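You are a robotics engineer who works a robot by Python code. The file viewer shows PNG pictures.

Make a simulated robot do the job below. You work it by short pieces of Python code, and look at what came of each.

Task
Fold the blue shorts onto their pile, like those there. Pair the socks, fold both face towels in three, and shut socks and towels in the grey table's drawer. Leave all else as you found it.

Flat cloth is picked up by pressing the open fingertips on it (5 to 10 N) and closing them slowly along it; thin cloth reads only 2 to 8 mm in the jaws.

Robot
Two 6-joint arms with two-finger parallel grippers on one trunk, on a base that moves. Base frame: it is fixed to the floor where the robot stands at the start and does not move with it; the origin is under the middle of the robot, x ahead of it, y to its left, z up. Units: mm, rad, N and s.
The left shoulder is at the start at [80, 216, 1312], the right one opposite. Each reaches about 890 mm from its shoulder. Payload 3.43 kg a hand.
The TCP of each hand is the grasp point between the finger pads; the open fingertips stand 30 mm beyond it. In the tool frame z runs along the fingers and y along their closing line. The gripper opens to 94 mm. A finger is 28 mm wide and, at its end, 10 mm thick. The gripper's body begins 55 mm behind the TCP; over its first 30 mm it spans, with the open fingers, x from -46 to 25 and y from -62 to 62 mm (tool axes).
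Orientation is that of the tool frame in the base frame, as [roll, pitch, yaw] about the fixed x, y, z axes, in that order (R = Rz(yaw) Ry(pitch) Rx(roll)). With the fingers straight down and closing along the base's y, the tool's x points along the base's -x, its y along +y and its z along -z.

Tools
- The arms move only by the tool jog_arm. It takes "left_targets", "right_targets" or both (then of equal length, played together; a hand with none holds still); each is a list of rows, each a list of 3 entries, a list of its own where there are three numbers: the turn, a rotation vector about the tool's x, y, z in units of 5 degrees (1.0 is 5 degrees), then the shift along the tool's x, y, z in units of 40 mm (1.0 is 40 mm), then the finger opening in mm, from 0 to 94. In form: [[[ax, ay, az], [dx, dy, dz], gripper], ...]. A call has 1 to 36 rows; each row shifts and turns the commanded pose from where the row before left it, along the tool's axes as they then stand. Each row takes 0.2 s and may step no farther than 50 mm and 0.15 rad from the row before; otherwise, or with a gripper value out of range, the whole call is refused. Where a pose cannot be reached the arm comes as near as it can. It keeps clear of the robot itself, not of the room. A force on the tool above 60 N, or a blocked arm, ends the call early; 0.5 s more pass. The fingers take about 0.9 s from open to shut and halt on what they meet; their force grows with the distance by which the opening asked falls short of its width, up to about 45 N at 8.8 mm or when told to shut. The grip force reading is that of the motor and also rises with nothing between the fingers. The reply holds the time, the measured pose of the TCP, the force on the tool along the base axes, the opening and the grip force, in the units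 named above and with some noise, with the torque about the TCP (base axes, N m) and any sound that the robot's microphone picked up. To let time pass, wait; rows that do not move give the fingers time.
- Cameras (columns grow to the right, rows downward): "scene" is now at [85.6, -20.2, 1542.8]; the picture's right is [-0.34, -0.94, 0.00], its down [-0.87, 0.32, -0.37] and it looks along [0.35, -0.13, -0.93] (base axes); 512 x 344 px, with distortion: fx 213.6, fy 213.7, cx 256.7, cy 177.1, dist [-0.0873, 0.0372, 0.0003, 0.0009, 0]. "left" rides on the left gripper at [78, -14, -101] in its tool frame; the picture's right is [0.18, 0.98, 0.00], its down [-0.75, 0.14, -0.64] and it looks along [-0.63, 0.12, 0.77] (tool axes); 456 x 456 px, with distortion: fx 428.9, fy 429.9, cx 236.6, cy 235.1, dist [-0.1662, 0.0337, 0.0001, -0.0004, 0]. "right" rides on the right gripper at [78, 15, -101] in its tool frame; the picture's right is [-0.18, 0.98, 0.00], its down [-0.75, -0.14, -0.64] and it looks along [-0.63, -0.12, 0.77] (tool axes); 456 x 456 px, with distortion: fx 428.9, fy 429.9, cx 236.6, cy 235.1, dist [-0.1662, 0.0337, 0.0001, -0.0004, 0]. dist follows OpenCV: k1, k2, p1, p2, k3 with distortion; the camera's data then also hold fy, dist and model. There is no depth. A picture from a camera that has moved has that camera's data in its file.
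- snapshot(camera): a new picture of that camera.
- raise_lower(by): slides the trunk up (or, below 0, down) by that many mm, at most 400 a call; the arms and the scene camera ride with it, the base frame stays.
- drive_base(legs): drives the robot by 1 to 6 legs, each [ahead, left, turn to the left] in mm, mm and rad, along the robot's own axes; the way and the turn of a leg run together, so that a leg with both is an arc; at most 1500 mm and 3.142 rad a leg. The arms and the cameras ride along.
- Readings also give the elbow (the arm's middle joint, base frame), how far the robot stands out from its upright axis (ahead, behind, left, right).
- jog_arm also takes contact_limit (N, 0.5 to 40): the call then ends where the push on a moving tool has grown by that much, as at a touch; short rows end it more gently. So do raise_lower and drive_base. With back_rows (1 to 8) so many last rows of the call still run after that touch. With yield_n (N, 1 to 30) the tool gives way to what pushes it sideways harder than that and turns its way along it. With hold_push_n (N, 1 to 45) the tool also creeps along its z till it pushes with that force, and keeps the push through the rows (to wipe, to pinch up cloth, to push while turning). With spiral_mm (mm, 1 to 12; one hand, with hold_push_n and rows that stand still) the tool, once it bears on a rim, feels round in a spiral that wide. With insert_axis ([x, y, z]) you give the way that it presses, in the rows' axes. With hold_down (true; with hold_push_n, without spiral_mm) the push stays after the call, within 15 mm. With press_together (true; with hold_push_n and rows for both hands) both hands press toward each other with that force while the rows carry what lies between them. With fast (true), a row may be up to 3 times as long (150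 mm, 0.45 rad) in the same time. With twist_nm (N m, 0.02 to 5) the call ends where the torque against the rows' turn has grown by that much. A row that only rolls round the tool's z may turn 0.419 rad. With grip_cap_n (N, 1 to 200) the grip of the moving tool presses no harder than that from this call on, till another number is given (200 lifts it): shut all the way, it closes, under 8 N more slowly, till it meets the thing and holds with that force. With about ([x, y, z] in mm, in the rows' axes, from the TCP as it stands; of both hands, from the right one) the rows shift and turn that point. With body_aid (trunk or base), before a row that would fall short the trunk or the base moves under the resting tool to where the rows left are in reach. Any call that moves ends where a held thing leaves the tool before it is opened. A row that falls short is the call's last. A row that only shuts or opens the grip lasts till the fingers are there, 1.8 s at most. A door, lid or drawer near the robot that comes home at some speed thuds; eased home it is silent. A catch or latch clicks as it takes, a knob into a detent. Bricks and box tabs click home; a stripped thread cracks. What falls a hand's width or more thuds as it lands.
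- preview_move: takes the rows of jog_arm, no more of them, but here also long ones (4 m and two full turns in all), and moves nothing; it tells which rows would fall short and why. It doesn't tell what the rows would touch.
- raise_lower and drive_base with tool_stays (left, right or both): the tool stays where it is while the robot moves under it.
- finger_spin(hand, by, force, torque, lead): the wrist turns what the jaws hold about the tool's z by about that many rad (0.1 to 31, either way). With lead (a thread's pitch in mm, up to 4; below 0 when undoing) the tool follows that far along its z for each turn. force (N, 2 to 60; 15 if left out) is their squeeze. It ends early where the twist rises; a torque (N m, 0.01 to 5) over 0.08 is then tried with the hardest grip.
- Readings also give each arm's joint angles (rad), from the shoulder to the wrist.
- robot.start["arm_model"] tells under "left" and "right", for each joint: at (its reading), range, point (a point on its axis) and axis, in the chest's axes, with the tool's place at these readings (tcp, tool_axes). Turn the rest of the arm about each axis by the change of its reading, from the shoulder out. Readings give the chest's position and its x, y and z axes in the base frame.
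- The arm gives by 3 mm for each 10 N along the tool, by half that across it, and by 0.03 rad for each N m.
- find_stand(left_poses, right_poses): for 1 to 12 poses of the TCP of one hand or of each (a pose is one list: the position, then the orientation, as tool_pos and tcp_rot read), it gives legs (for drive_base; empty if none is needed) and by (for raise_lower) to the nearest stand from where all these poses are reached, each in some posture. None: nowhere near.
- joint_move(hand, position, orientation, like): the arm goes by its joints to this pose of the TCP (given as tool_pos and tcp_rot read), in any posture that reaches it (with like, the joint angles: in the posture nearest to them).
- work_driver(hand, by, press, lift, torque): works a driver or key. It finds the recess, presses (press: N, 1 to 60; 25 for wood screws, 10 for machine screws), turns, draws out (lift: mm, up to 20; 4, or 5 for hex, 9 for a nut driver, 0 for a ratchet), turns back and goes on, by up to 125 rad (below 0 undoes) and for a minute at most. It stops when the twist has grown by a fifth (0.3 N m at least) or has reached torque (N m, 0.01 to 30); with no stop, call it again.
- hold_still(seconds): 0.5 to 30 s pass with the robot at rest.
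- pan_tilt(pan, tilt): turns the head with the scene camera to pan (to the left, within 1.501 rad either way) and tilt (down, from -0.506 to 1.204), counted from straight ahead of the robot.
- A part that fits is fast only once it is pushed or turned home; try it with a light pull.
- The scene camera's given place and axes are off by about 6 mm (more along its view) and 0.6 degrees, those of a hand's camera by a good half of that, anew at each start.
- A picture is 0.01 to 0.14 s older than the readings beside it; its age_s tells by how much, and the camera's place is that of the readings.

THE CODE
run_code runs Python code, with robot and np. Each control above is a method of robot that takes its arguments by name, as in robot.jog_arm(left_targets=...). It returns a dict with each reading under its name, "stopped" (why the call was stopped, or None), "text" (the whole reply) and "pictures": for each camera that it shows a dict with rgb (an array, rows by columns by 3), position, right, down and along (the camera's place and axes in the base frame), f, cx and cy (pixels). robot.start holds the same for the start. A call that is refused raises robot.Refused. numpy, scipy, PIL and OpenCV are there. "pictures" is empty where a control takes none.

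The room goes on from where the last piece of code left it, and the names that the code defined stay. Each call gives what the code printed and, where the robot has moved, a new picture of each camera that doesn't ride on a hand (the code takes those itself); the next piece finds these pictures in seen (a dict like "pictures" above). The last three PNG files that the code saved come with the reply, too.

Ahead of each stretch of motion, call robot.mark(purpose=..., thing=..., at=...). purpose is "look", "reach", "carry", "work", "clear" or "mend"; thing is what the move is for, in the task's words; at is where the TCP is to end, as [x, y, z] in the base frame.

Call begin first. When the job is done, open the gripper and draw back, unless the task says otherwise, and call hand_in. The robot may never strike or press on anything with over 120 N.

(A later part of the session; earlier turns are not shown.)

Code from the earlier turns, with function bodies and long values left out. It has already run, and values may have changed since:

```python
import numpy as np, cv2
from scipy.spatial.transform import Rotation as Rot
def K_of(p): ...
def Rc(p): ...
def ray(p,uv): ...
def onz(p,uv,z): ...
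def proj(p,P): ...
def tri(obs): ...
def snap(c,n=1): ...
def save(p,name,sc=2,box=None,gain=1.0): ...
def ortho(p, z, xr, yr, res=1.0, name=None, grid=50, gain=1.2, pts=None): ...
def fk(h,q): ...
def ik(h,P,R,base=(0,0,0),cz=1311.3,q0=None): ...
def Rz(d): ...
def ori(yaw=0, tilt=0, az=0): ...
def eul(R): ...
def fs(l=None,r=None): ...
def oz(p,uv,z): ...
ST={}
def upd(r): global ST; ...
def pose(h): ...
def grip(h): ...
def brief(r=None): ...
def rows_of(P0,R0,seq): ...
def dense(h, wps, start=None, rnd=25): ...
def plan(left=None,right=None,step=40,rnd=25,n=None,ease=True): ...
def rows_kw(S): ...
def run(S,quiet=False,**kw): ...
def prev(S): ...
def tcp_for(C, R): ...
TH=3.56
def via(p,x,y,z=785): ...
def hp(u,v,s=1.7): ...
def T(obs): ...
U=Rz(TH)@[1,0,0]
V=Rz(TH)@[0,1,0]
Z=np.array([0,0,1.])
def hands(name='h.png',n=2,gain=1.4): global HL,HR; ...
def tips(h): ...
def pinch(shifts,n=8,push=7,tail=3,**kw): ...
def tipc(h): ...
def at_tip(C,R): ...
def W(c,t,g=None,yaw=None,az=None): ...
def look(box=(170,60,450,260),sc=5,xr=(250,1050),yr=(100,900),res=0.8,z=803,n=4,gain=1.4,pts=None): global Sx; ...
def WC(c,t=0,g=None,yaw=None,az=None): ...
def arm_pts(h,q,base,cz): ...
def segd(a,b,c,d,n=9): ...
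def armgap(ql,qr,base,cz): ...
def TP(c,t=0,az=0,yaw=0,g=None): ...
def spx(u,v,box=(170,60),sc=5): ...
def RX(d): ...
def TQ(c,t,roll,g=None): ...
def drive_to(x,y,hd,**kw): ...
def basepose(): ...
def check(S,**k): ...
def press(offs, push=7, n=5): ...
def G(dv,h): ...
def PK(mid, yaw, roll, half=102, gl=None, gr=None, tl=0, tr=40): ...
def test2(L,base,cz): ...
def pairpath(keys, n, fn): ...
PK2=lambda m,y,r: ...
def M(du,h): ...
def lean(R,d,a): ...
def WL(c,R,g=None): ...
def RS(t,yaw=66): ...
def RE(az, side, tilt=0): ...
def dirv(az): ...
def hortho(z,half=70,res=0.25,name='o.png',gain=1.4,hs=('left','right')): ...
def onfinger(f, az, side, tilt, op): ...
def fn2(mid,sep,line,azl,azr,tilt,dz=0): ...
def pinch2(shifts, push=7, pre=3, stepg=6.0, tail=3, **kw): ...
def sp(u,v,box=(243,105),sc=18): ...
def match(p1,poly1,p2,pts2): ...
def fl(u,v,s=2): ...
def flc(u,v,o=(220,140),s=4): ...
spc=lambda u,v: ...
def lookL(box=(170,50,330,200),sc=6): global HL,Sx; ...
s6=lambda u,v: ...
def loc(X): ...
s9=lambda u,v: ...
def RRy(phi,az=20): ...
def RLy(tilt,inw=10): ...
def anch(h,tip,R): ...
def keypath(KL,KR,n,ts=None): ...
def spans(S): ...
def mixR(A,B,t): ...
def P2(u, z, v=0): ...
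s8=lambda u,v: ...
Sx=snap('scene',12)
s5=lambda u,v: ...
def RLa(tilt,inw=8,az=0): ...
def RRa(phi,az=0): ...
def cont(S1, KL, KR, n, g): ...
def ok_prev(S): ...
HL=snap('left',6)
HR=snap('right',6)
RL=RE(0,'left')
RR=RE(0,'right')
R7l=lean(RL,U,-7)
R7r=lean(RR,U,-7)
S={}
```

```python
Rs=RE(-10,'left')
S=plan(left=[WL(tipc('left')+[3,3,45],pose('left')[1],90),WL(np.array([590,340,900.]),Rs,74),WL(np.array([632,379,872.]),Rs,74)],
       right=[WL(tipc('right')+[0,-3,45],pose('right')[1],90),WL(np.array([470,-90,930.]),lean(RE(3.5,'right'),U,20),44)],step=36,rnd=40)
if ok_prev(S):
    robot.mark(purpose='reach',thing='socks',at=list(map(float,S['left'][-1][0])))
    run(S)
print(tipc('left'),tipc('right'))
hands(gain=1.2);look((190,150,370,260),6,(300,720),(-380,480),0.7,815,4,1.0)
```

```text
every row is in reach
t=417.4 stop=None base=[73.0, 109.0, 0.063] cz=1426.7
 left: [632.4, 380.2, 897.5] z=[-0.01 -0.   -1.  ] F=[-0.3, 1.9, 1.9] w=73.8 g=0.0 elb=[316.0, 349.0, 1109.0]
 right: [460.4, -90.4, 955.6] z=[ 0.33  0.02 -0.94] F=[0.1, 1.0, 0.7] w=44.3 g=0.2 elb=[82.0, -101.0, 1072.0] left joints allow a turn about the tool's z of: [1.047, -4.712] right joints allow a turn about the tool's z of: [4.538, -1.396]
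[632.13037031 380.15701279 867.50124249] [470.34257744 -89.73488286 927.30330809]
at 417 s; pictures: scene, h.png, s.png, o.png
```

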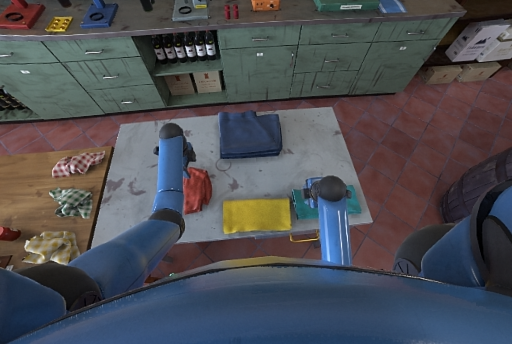

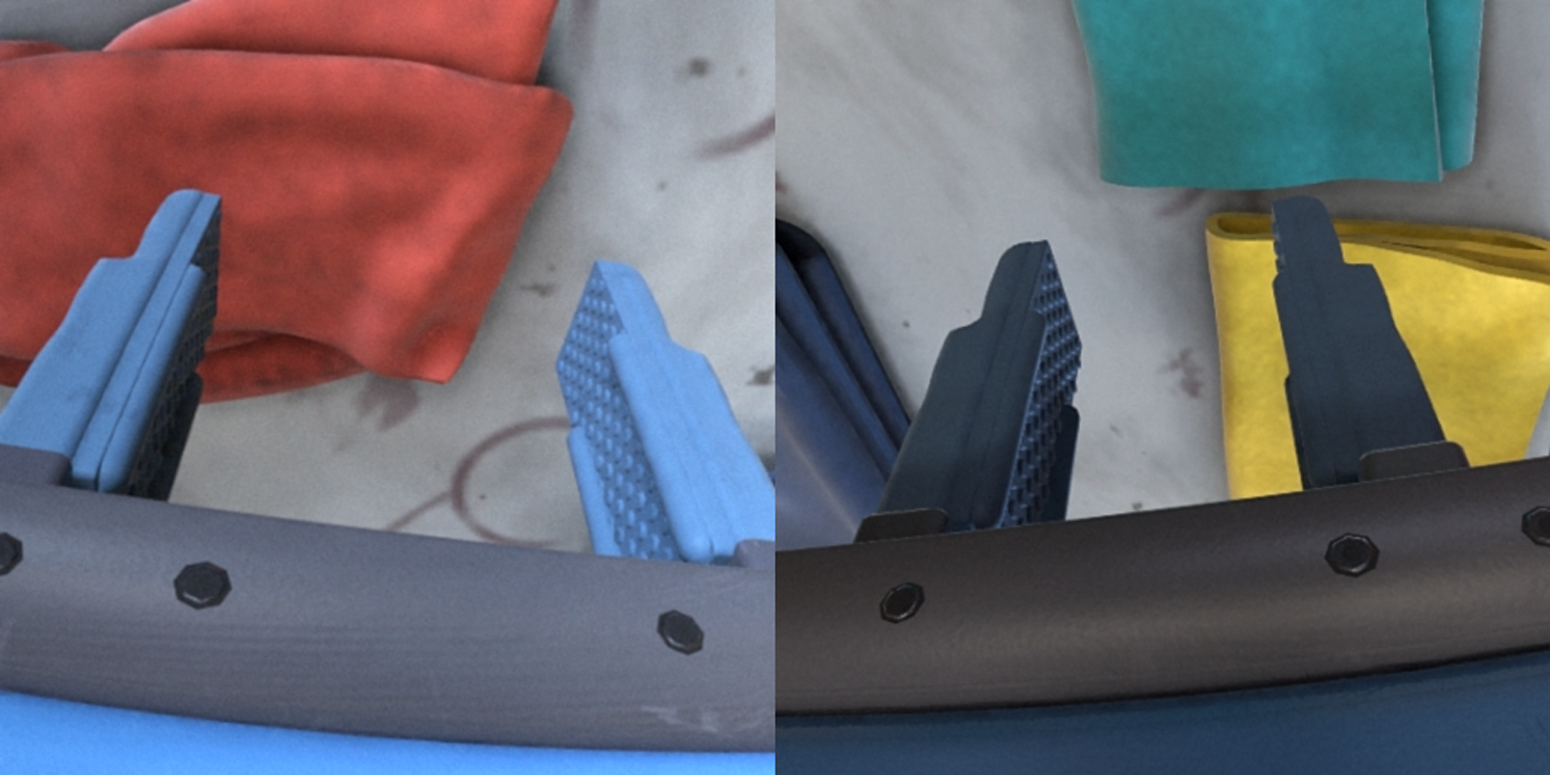

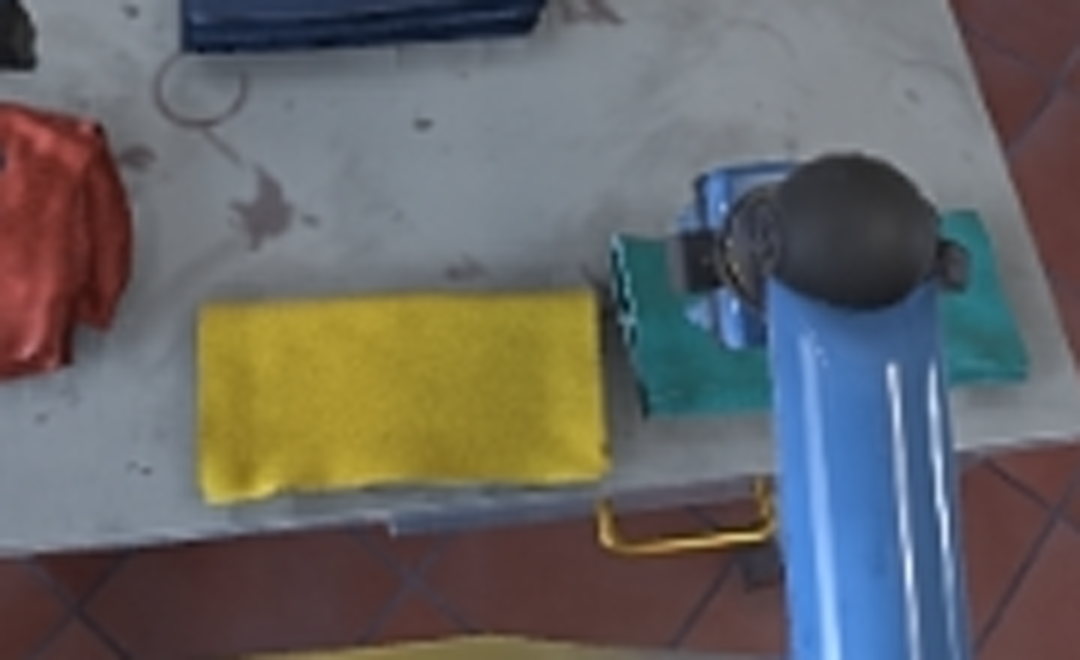

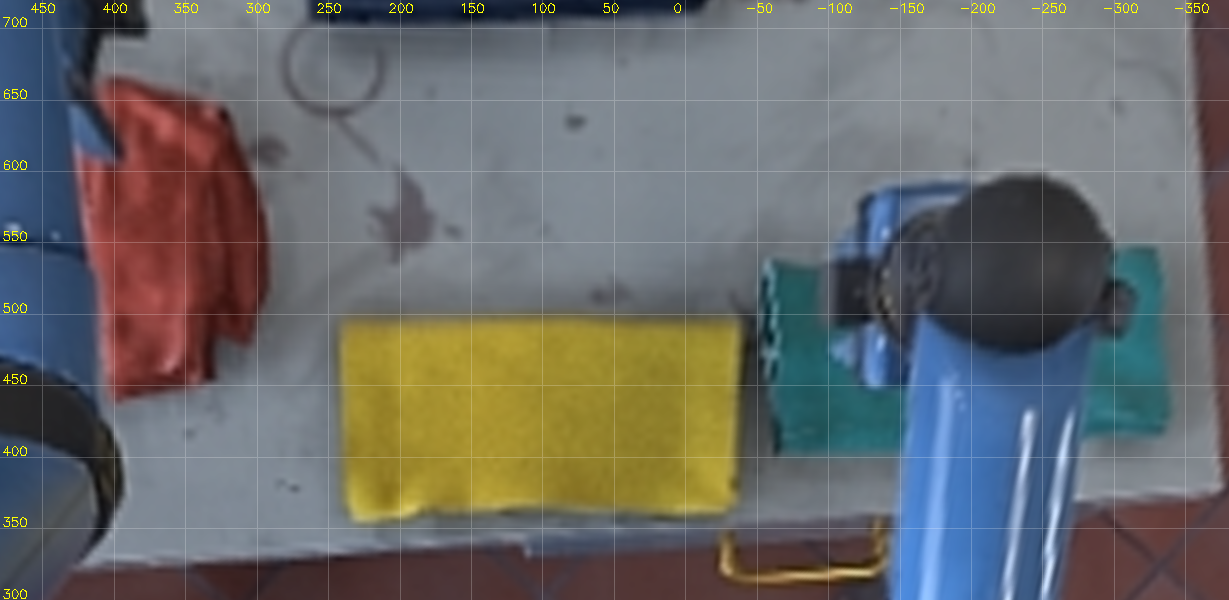

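```python
hortho(815,90,0.22,gain=1.2,hs=('left',))
print(tips('left'))
```

```text
[[598.28962115 400.46312113 867.77630615]
 [593.33753346 372.90464201 867.86030602]
 [670.92320717 387.40938358 867.14217897]
 [665.97111948 359.85090446 867.22617884]]
at 417 s; pictures: o.png
```

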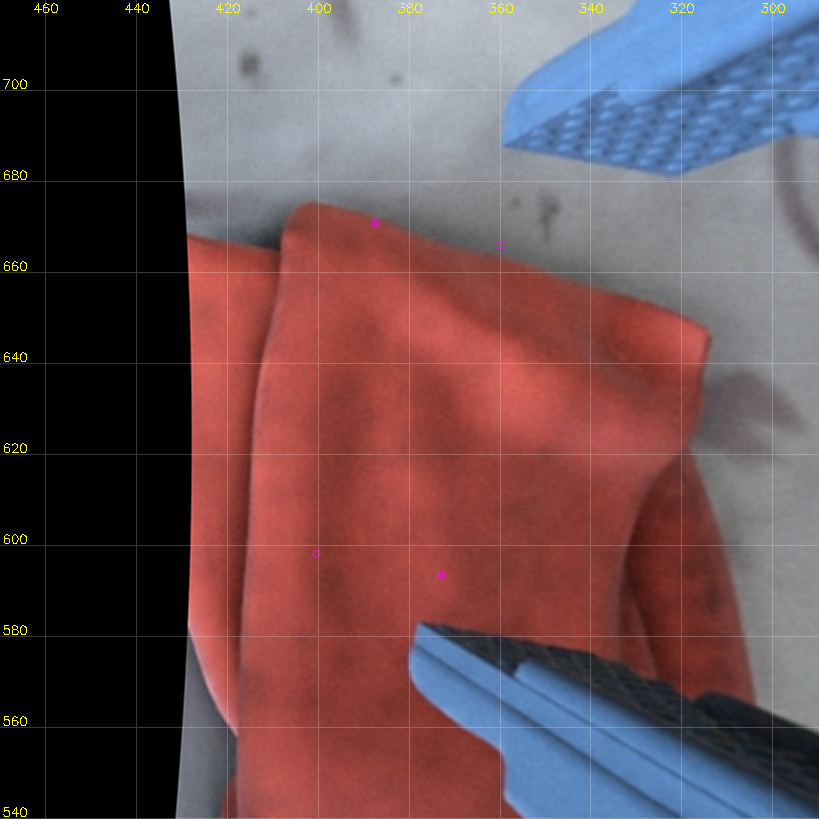

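```python
Rs2=lean(RE(-12,'left'),dirv(-12),-5)
S=plan(left=[WL(np.array([638,379,840.]),Rs2,74),WL(np.array([638,379,814.]),Rs2,74)],step=20)
robot.mark(purpose='reach',thing='socks',at=list(map(float,S['left'][-1][0])))
run(S,quiet=True)
pinch2({'left':[0,0,0]},push=10,pre=4,stepg=7)
print(tipc('left'))
hands(gain=1.2)
```

```text
t=423.1 stop=None base=[73.0, 109.0, 0.063] cz=1426.7
 left: [639.6, 377.7, 836.2] z=[-0.09  0.02 -1.  ] F=[-1.8, 1.5, 10.6] w=9.6 g=43.5 elb=[354.0, 349.0, 1133.0]
 right: [459.3, -90.7, 955.8] z=[ 0.33  0.02 -0.94] F=[0.4, 1.4, 0.3] w=44.3 g=0.1 elb=[82.0, -101.0, 1072.0] left joints allow a turn about the tool's z of: [1.047, -4.712]
[636.95419658 378.30781272 806.32308102]
at 423 s; pictures: scene, h.png
```

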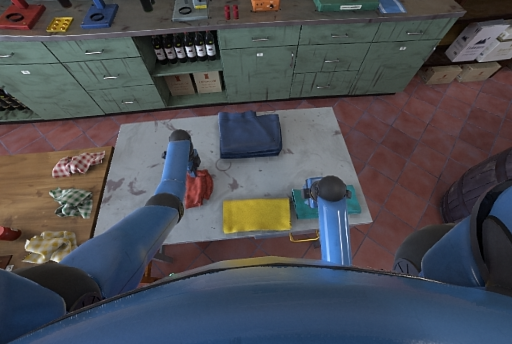

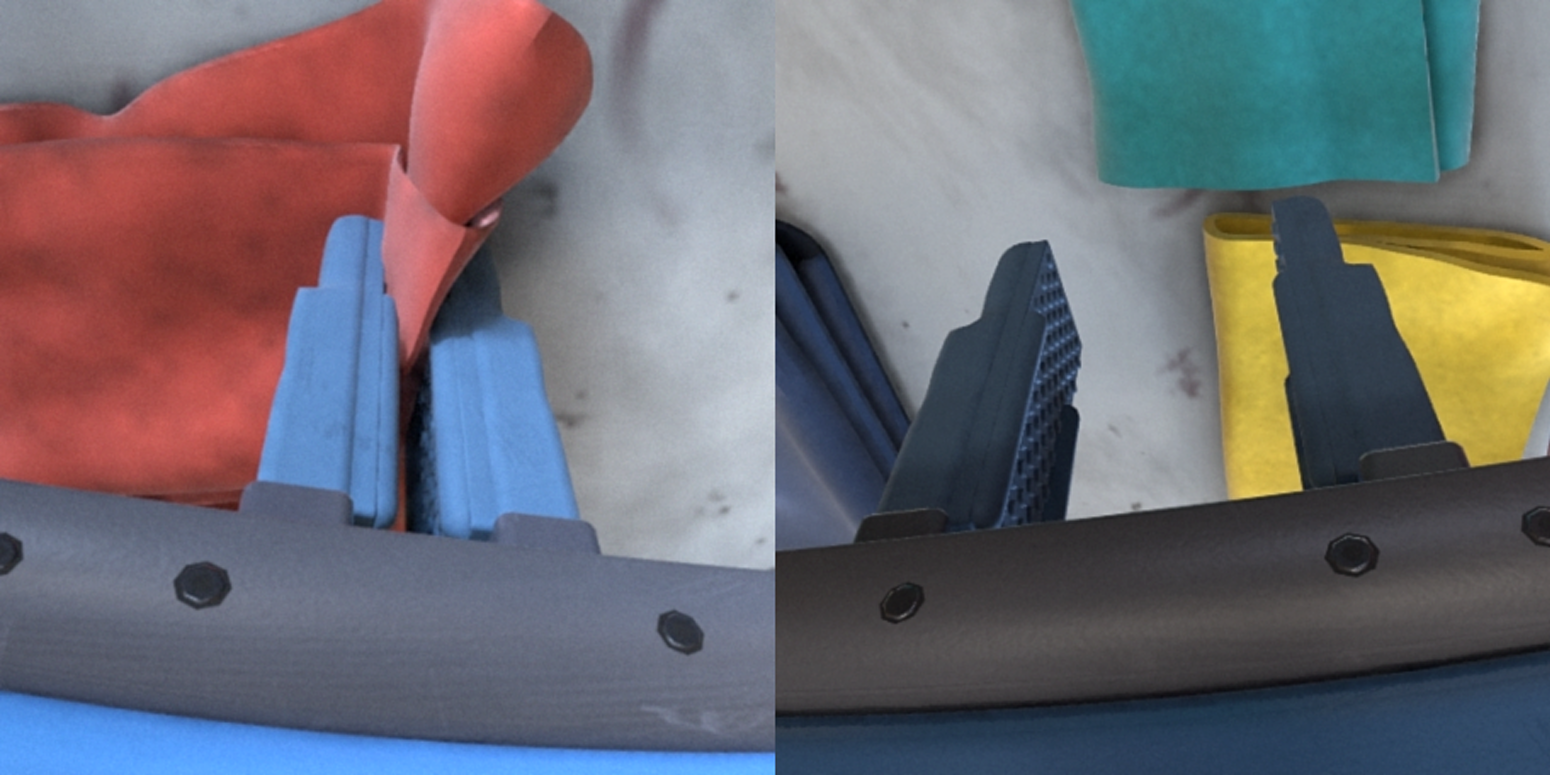

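```python
Rh=lean(RE(0,'left'),U,18)
S=plan(left=[WL(np.array([625,378,860.]),lean(RE(-10,'left'),U,2),0),WL(np.array([540,372,990.]),lean(RE(-4,'left'),U,14),0),WL(np.array([500,365,1050.]),Rh,0)],step=30,rnd=40)
if ok_prev(S):
    robot.mark(purpose='carry',thing='socks',at=list(map(float,S['left'][-1][0])))
    r=run(S)
    if grip('left')>7 and not r['stopped']:
        robot.mark(purpose='reach',thing="grey table's drawer",at=[197,-106,956])
        drive_to(-190,93,3.56)
hands(gain=1.2);look((150,100,370,280),5,None or (200,720),(-380,480),0.7,710,4,1.0)
```

```text
left hand would fall short: row 11, 12 (row 11: joint 5 at its end (1 is at the shoulder); short by 8.0 mm and 0.0 rad; the last pose is in reach with the trunk moved by 50.0 mm; with body_aid the robot looks for a place from which the rows are in reach)
at 423 s; pictures: scene, h.png, s.png, o.png
```

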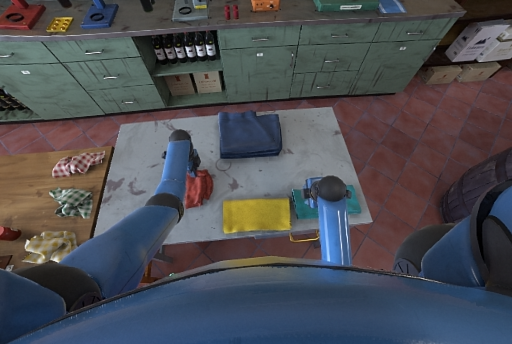

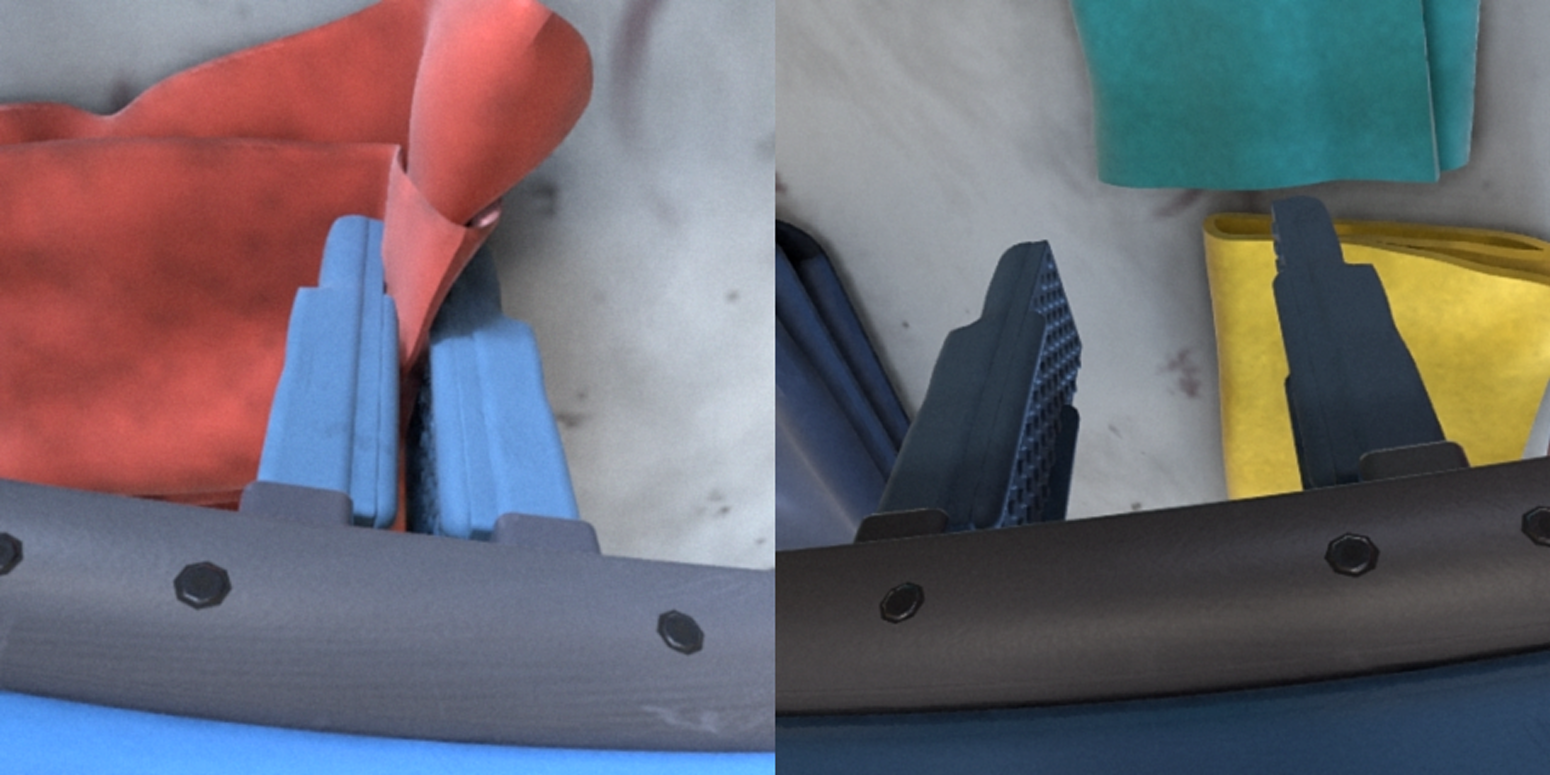

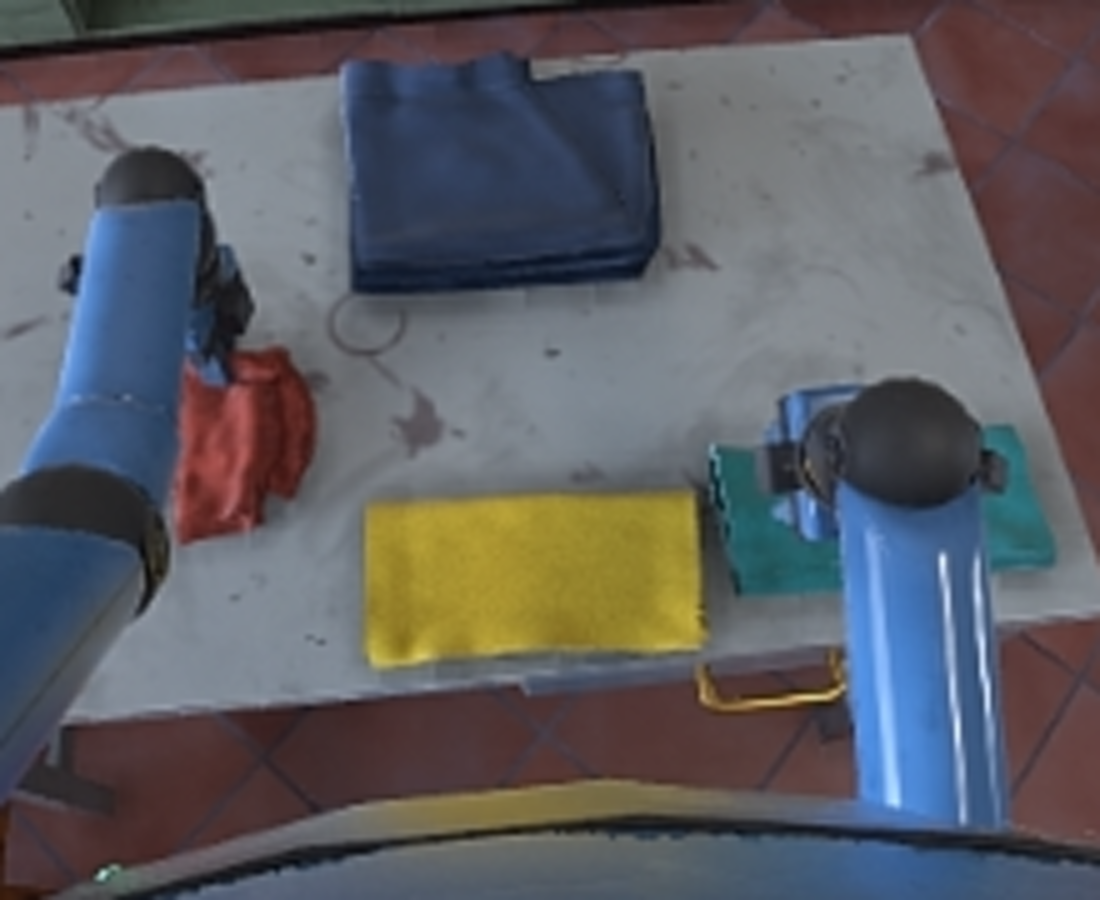

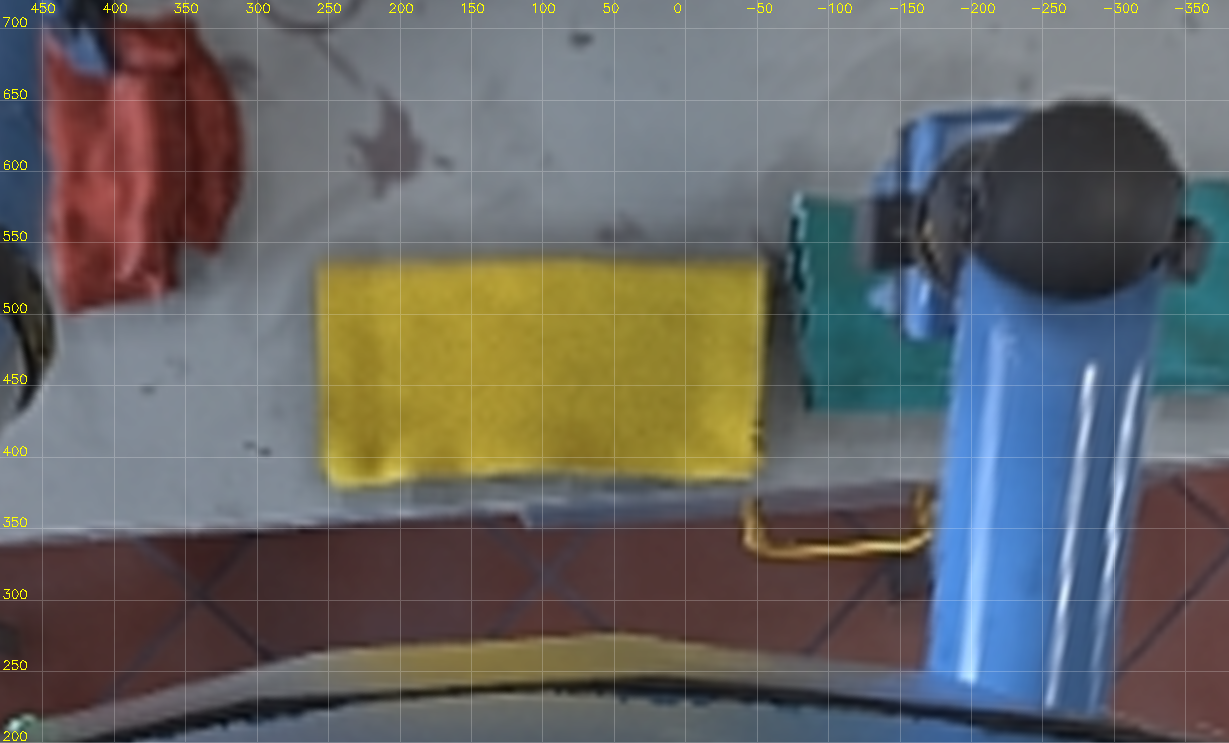

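```python
Rh=lean(RE(0,'left'),U,30)
S=plan(left=[WL(np.array([628,378,860.]),lean(RE(-10,'left'),U,4),0),WL(np.array([565,372,975.]),lean(RE(-4,'left'),U,21),0),WL(np.array([530,362,1035.]),Rh,0)],step=30,rnd=40)
if ok_prev(S):
    robot.mark(purpose='carry',thing='socks',at=list(map(float,S['left'][-1][0])))
    r=run(S)
    if grip('left')>7 and not r['stopped']:
        robot.mark(purpose='reach',thing="grey table's drawer",at=[197,-106,956])
        drive_to(-190,93,3.56)
    hands(gain=1.2);look((150,60,370,240),5,(200,720),(-380,480),0.7,710,4,1.0)
```

```text
every row is in reach
t=426.1 stop=None base=[72.9, 109.0, 0.063] cz=1426.7
 left: [514.1, 362.6, 1057.5] z=[ 0.5   0.03 -0.87] F=[-0.6, 2.1, 1.4] w=9.1 g=41.9 elb=[144.0, 331.0, 1063.0]
 right: [460.1, -90.4, 955.6] z=[ 0.33  0.02 -0.94] F=[0.9, 0.9, 0.3] w=44.3 g=0.0 elb=[82.0, -101.0, 1072.0] left joints allow a turn about the tool's z of: [1.222, -4.538]
t=428.7 stop=None base=[-192.2, 97.9, 0.056] cz=1426.7
 left: [249.9, 346.0, 1057.5] z=[ 0.5   0.03 -0.86] F=[0.3, 0.6, 0.4] w=9.1 g=41.3 elb=[-121.0, 316.0, 1063.0]
 right: [194.7, -106.6, 956.0] z=[ 0.33  0.02 -0.94] F=[1.4, 1.6, -0.5] w=44.3 g=0.1 elb=[-183.0, -116.0, 1072.0]
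at 430 s; pictures: scene, h.png, s.png, o.png
```

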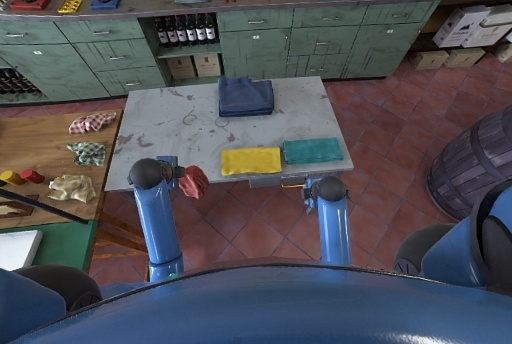

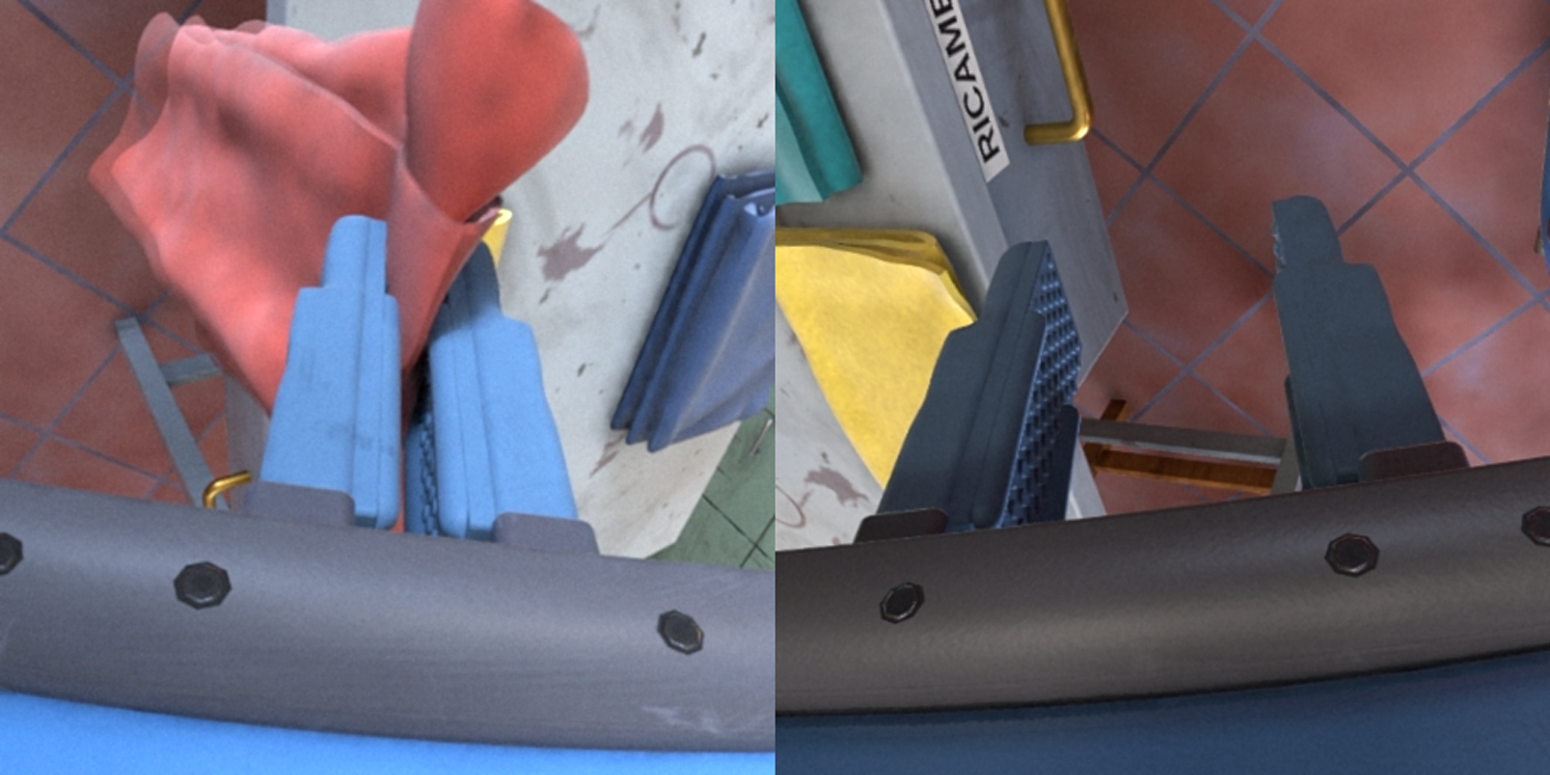

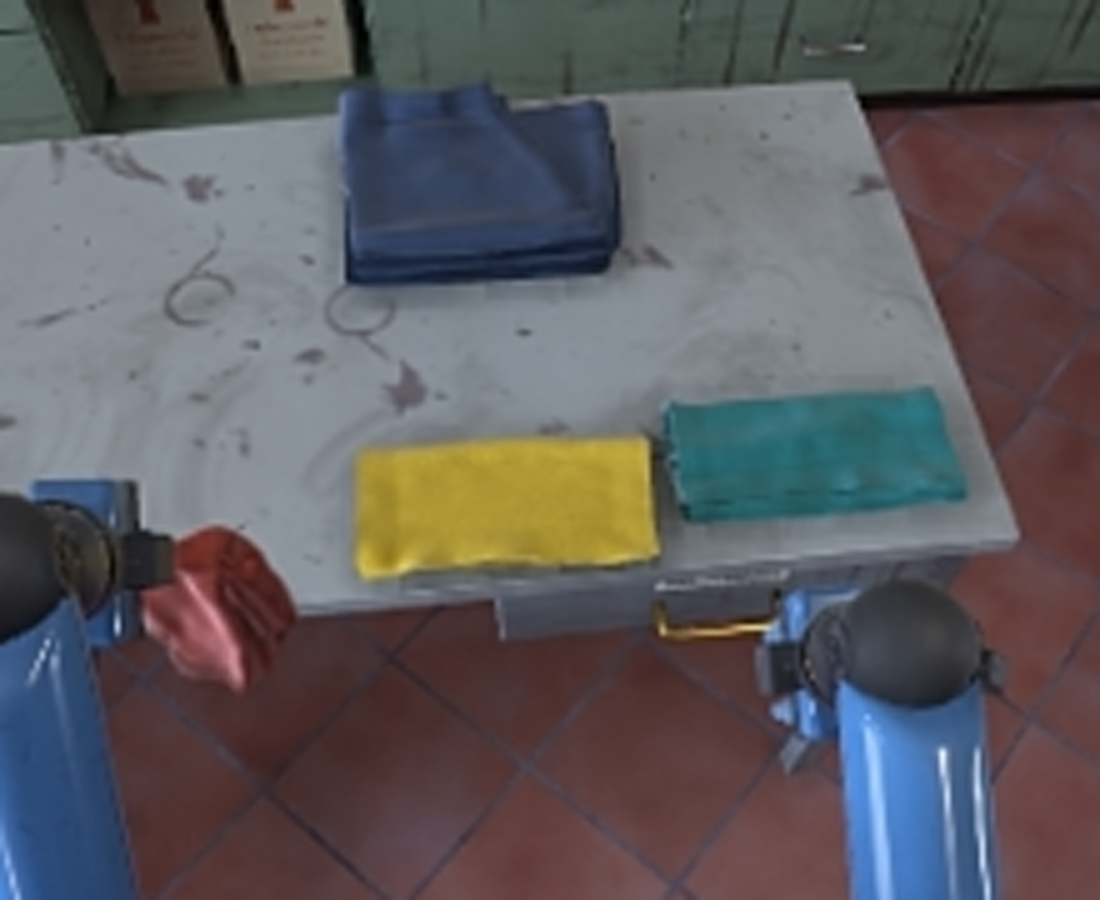

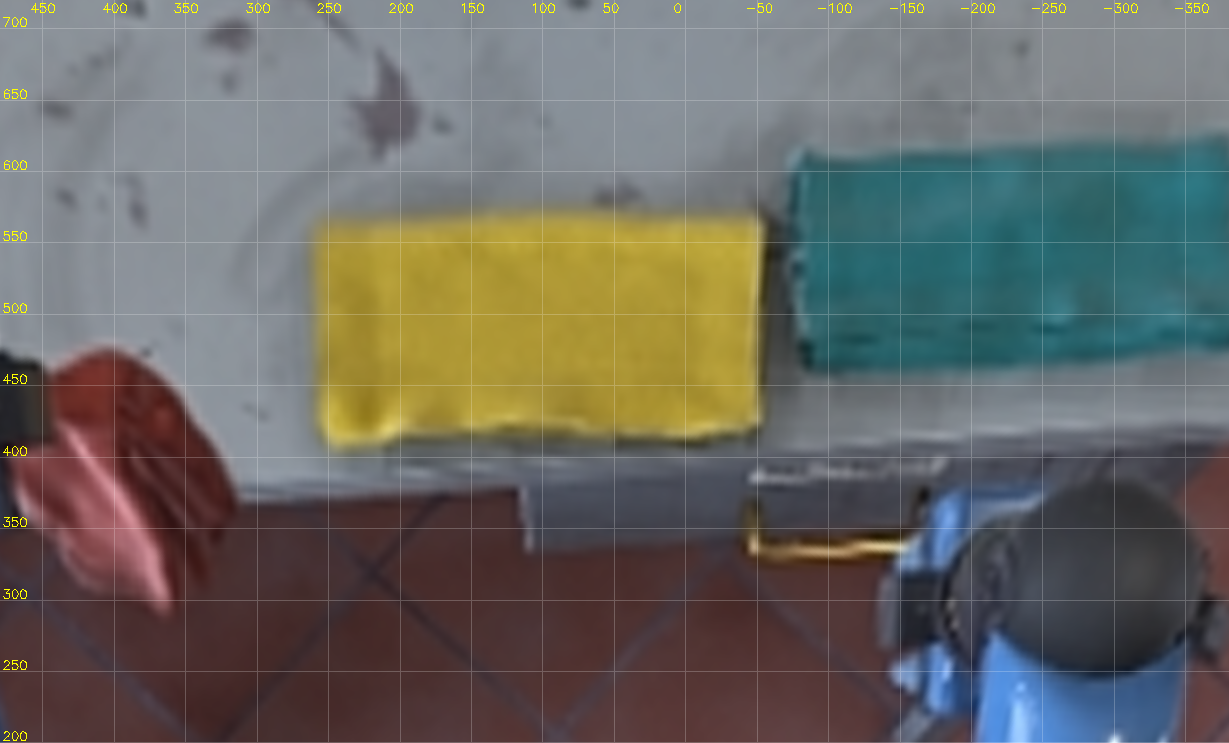

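```python
def tri2(obs):
    A=np.zeros((3,3));b_=np.zeros(3);L=[]
    for p,uv in obs:
        d=ray(p,[uv])[0];d=d/np.linalg.norm(d);o=np.array(p['position'],float);M=np.eye(3)-np.outer(d,d);A+=M;b_+=M@o;L.append((M,o))
    X=np.linalg.solve(A,b_);return np.round(X,1),[round(float(np.linalg.norm(M@(X-o))),1) for M,o in L]
l_=lambda u,v:(HL,((u+.5)/1.7-.5,(v+.5)/1.7-.5));r_=lambda u,v:(HR,((u-775+.5)/1.7-.5,(v+.5)/1.7-.5));s_=lambda u,v:(Sx,(150+(u+.5)/5-.5,60+(v+.5)/5-.5))
print('corner',tri2([l_(212,489),r_(1079,127),s_(663,631)]),tri2([l_(212,489),r_(1079,127)]))
print('mount',tri2([l_(246,479),r_(1029,134),s_(660,603)]))
print('front bottom left',tri2([r_(1128,312),s_(503,638)]))
print(onz(HR,[r_(1052,5)[1],r_(1080,110)[1]],708))
HRa=HR
```

```text
corner (array([341.7, -51.8, 707.7]), [1.3, 4.2, 4.5]) (array([343.1, -54.1, 708.2]), [1.9, 1.9])
mount (array([372.5, -50. , 709.1]), [0.3, 4.0, 4.1])
front bottom left (array([366.8, 109.8, 649.8]), [3.1, 3.1])
[[ 346.36858803 -118.11504804  708.        ]
 [ 342.70671242  -63.35450992  708.        ]]
at 430 s; pictures: none, as the robot has not moved
```

```python
BAR=np.array([345.5,-108,708.]);R0r=RE(TH if TH>1 else np.degrees(TH),'right');print(TH,U)
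def barpose(D,t,g,back=0,depth=14):
    R=lean(R0r,U,t);return WL(BAR-U*D+R[:,2]*(depth-back),R,g)
for t0,t1,D in[(55,55,300),(55,40,300),(55,40,350),(50,50,300),(50,30,350)]:
    S={'right':[barpose(0,t0,34,60),barpose(0,t0,34)]+[barpose(D*k/8,t0+(t1-t0)*k/8,0) for k in range(1,9)]}
    print(t0,t1,D,end=' ');ok_prev(S)
```

```text
3.56 [0.99807032 0.06209375 0.        ]
55 55 300 right hand would fall short: row 2, 3, 4, 5, 6, 7, 8, 9, 10 (row 2: joint 6 at its end (1 is at the shoulder); short by 21.0 mm and 0.017 rad; another posture of the arm reaches the last pose; with body_aid the robot looks for a place from which the rows are in reach)
55 40 300 right hand would fall short: row 2, 9, 10 (row 2: joint 6 at its end (1 is at the shoulder); short by 21.0 mm and 0.017 rad; another posture of the arm reaches the last pose; with body_aid the robot looks for a place from which the rows are in reach)
55 40 350 right hand would fall short: row 2, 8, 9, 10 (row 2: joint 6 at its end (1 is at the shoulder); short by 21.0 mm and 0.017 rad; another posture of the arm reaches the last pose; with body_aid the robot looks for a place from which the rows are in reach)
50 50 300 right hand would fall short: row 7, 8, 9, 10 (row 7: joint 6 at its end (1 is at the shoulder); short by 14.0 mm and 0.017 rad; another posture of the arm reaches the last pose; with body_aid the robot looks for a place from which the rows are in reach)
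50 30 350 right hand would fall short: row 8, 9, 10 (row 8: the arm would meet the robot's body; short by 19.0 mm and 0.017 rad; another posture of the arm reaches the last pose; with body_aid the robot looks for a place from which the rows are in reach)
at 432 s; pictures: scene
```

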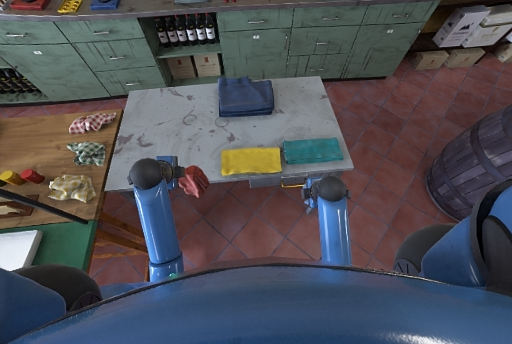

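```python
def barpose(D,t,g,back=0,depth=14,sw=0):
    R=lean(R0r,U,t);R=R@Rot.from_rotvec([0,np.radians(sw),0]).as_matrix();return WL(BAR-U*D+R[:,2]*(depth-back),R,g)
print(barpose(0,50,0,sw=-20)[1][:,2])
for t0,t1,D,sw in[(48,35,330,-15),(48,35,330,-25),(48,42,330,-20),(45,45,330,-25),(50,28,330,-20)]:
    S={'right':[barpose(0,t0,34,60,sw=sw),barpose(0,t0,34,sw=sw)]+[barpose(D*k/11,t0+(t1-t0)*k/11,0,sw=sw) for k in range(1,12)]}
    t=robot.preview_move(**rows_kw(S))['text'];print(t0,t1,D,sw,t[:170])
```

```text
[ 0.69721992  0.38605811 -0.60402277]
48 35 330 -15 right hand would fall short: row 8, 9, 10, 11, 12, 13 (row 8: the arm would meet the robot's body; short by 21.0 mm and 0.017 rad; another posture of the arm reaches the 
48 35 330 -25 right hand would fall short: row 2, 3, 8, 9, 10, 11, 12, 13 (row 2: joint 6 at its end (1 is at the shoulder); short by 21.0 mm and 0.017 rad; another posture of the arm 
48 42 330 -20 right hand would fall short: row 2, 8, 9, 10, 11, 12, 13 (row 2: joint 6 at its end (1 is at the shoulder); short by 5.0 mm and 0.0 rad; another posture of the arm reache
45 45 330 -25 right hand would fall short: row 7, 8, 9, 10, 11, 12, 13 (row 7: joint 6 at its end (1 is at the shoulder); short by 31.0 mm and 0.0 rad; another posture of the arm reach
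50 28 330 -20 right hand would fall short: row 2, 8, 9, 10, 11, 12, 13 (row 2: joint 6 at its end (1 is at the shoulder); short by 21.0 mm and 0.017 rad; another posture of the arm rea
at 432 s; pictures: scene
```

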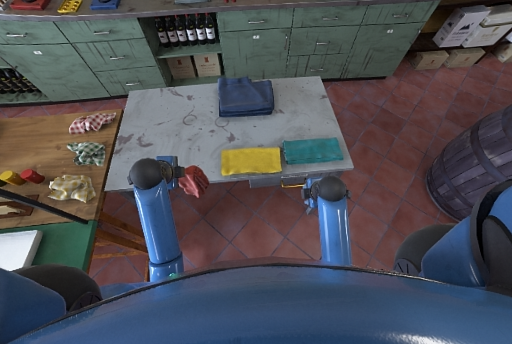

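```python
m=robot.start['arm_model']['right'];print(m)
for t0,t1,D,sw in[(48,35,330,0),(48,35,330,10),(45,30,330,15),(42,20,330,0)]:
    S={'right':[barpose(0,t0,34,60,sw=sw),barpose(0,t0,34,sw=sw)]+[barpose(D*k/11,t0+(t1-t0)*k/11,0,sw=sw) for k in range(1,12)]}
    t=robot.preview_move(**rows_kw(S))['text'];print(t0,t1,D,sw,t[:170])
```

```text
{'at': [0.19967, -0.12479, 0.0, 2.12337, 0.00105, -1.99962, -0.19914], 'range': [[-1.8675, 1.8675], [-1.15192, 2.16421], [0.0, 0.0], [0.03491, 2.56563], [-2.86234, 2.86234], [-2.00713, 2.00713], [-3.00197, 3.00197]], 'point': [[79.8, -215.6, 102.1], [79.8, -215.6, 0.2], [66.5, -212.9, -107.7], [71.6, -213.9, -364.0], [177.3, -235.3, -355.5], [369.9, -274.3, -265.9], [369.8, -274.2, -335.9]], 'axis': [[0.0002, 0.0, -1.0], [-0.1983, -0.9801, 0.0], [0.0, 0.0, 0.0], [-0.1983, -0.9801, 0.0], [0.8917, -0.1804, 0.415], [-0.1978, -0.9802, -0.001], [-0.0006, 0.0012, -1.0]], 'slides': [False, False, False, False, False, False, False], 'tcp': [369.7, -274.0, -470.9], 'tool_axes': [[-1.0, -0.0001, 0.0006], [-0.0001, 1.0, 0.0012], [-0.0006, 0.0012, -1.0]]}
48 35 330 0 right hand would fall short: row 10, 11, 12, 13 (row 10: the arm would meet the robot's body; short by 4.0 mm and 0.0 rad; another posture of the arm reaches the last pos
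48 35 330 10 right hand would fall short: row 13 (row 13: joint 1 at its end (1 is at the shoulder); short by 5.0 mm and 0.0 rad; no clear posture reaches the last pose from here; it 
45 30 330 15 every row is in reach
42 20 330 0 right hand would fall short: row 12, 13 (row 12: the arm would meet the robot's body; short by 18.0 mm and 0.017 rad; no clear posture reaches the last pose from here; it
at 432 s; pictures: scene
```

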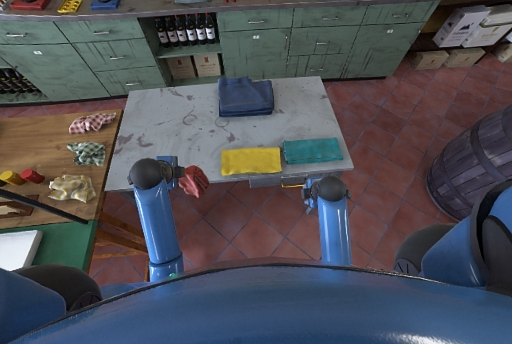

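```python
w1=barpose(0,48,30,back=55,depth=10,sw=10)
S=plan(right=[(w1[0]+np.array([-50,0,75]),mixR(pose('right')[1],w1[1],0.75),30),w1],step=34,rnd=50)
S['right']=[(p,R,30) for p,R,g in S['right']]
if ok_prev(S):
    robot.mark(purpose='reach',thing="grey table's drawer",at=list(map(float,w1[0])))
    run(S)
print(tipc('right'))
HR=snap('right',2);im=cv2.resize(HR['rgb'],None,fx=2,fy=2,interpolation=cv2.INTER_CUBIC)
for q in [BAR+V*k for k in(-50,-25,0,25,55)]:
    u=proj(HR,q)[0]*2+.5;cv2.circle(im,(int(u[0]),int(u[1])),4,(255,0,255),1)
cv2.imwrite('h.png',im[:,:,::-1])
```

```text
every row is in reach
t=433.9 stop=None base=[-191.8, 97.9, 0.056] cz=1426.7
 left: [251.3, 346.1, 1057.0] z=[ 0.5   0.03 -0.86] F=[-0.6, 1.4, -0.7] w=9.1 g=41.8 elb=[-121.0, 316.0, 1063.0]
 right: [291.3, -98.2, 757.4] z=[ 0.74 -0.13 -0.66] F=[1.8, 2.2, 1.7] w=30.2 g=0.0 elb=[-127.0, -120.0, 1064.0] right joints allow a turn about the tool's z of: [3.84, -2.094]
[ 313.51769119 -102.0882107   737.61980749]
at 434 s; pictures: scene, h.png
```

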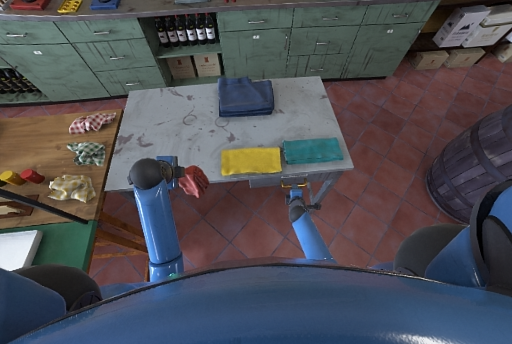

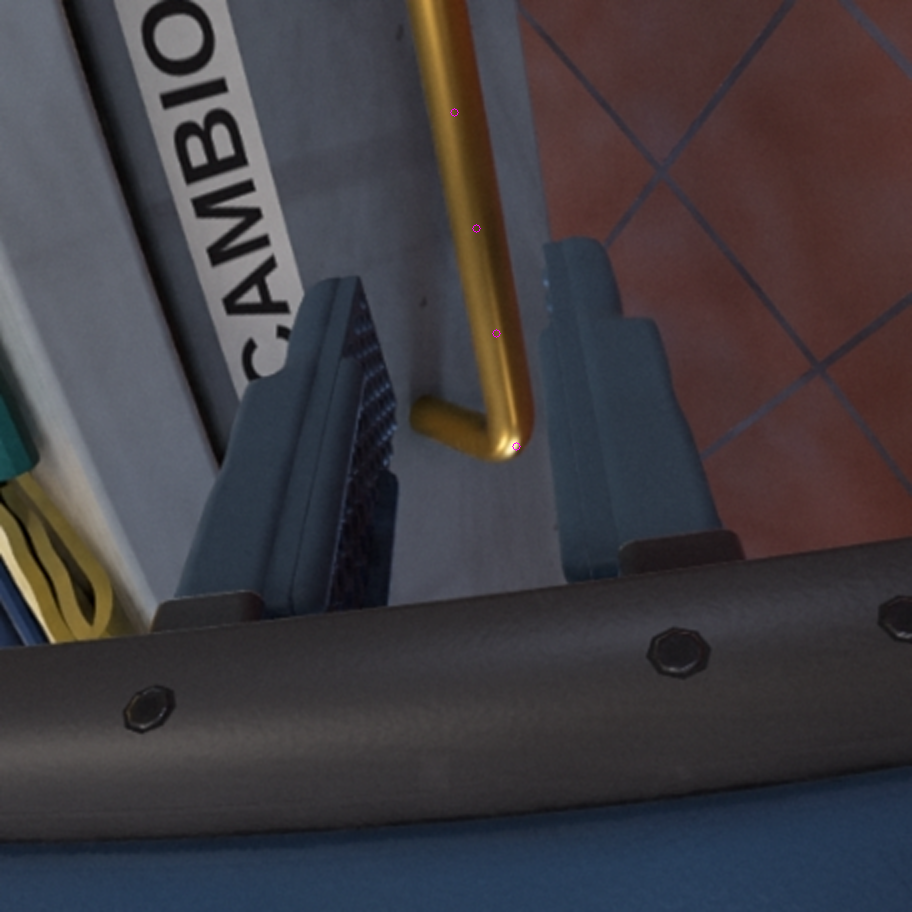

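```python
c1,_=tri2([(HRa,hp(1079-775,127)),(HR,hp(509,440,2))]);m1,_=tri2([(HRa,hp(1029-775,134)),(HR,hp(420,413,2))]);print(c1,m1,_)
bar=c1-V*((c1-BAR)@V);print(bar)
if np.linalg.norm(bar-BAR)<5:
    BAR=(BAR+bar)/2
    S=plan(right=[barpose(0,48,30,depth=11,sw=10)],n=4)
    robot.mark(purpose='reach',thing="grey table's drawer",at=list(map(float,S['right'][-1][0])))
    r=run(S)
    if not r['stopped']:
        run({'right':[(pose('right')[0],pose('right')[1],0)]})
HR=snap('right',2);cv2.imwrite('h.png',cv2.resize(HR['rgb'],None,fx=2,fy=2,interpolation=cv2.INTER_CUBIC)[:,:,::-1])
```

```text
[345.7 -53.5 707.3] [375.2 -52.9 712.5] [0.9, 0.9]
[ 349.07680801 -107.77747317  707.3       ]
t=435.5 stop=None base=[-191.8, 97.9, 0.056] cz=1426.7
 left: [251.5, 346.1, 1056.9] z=[ 0.5   0.03 -0.86] F=[-0.3, 0.4, -0.1] w=9.1 g=41.3 elb=[-121.0, 316.0, 1063.0]
 right: [332.7, -105.4, 720.0] z=[ 0.74 -0.12 -0.66] F=[1.5, 2.5, 1.6] w=30.2 g=0.1 elb=[-60.0, -110.0, 1065.0] right joints allow a turn about the tool's z of: [3.491, -2.443]
t=436.4 stop=None base=[-191.9, 97.9, 0.056] cz=1426.6
 left: [251.2, 346.1, 1057.0] z=[ 0.5   0.03 -0.86] F=[-1.6, 0.3, 0.4] w=9.1 g=41.6 elb=[-121.0, 316.0, 1063.0]
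 right: [331.2, -105.4, 718.7] z=[ 0.74 -0.12 -0.66] F=[0.0, 2.7, 1.2] w=11.7 g=45.3 elb=[-60.0, -110.0, 1065.0] right joints allow a turn about the tool's z of: [3.491, -2.443]
at 436 s; pictures: scene, h.png
```

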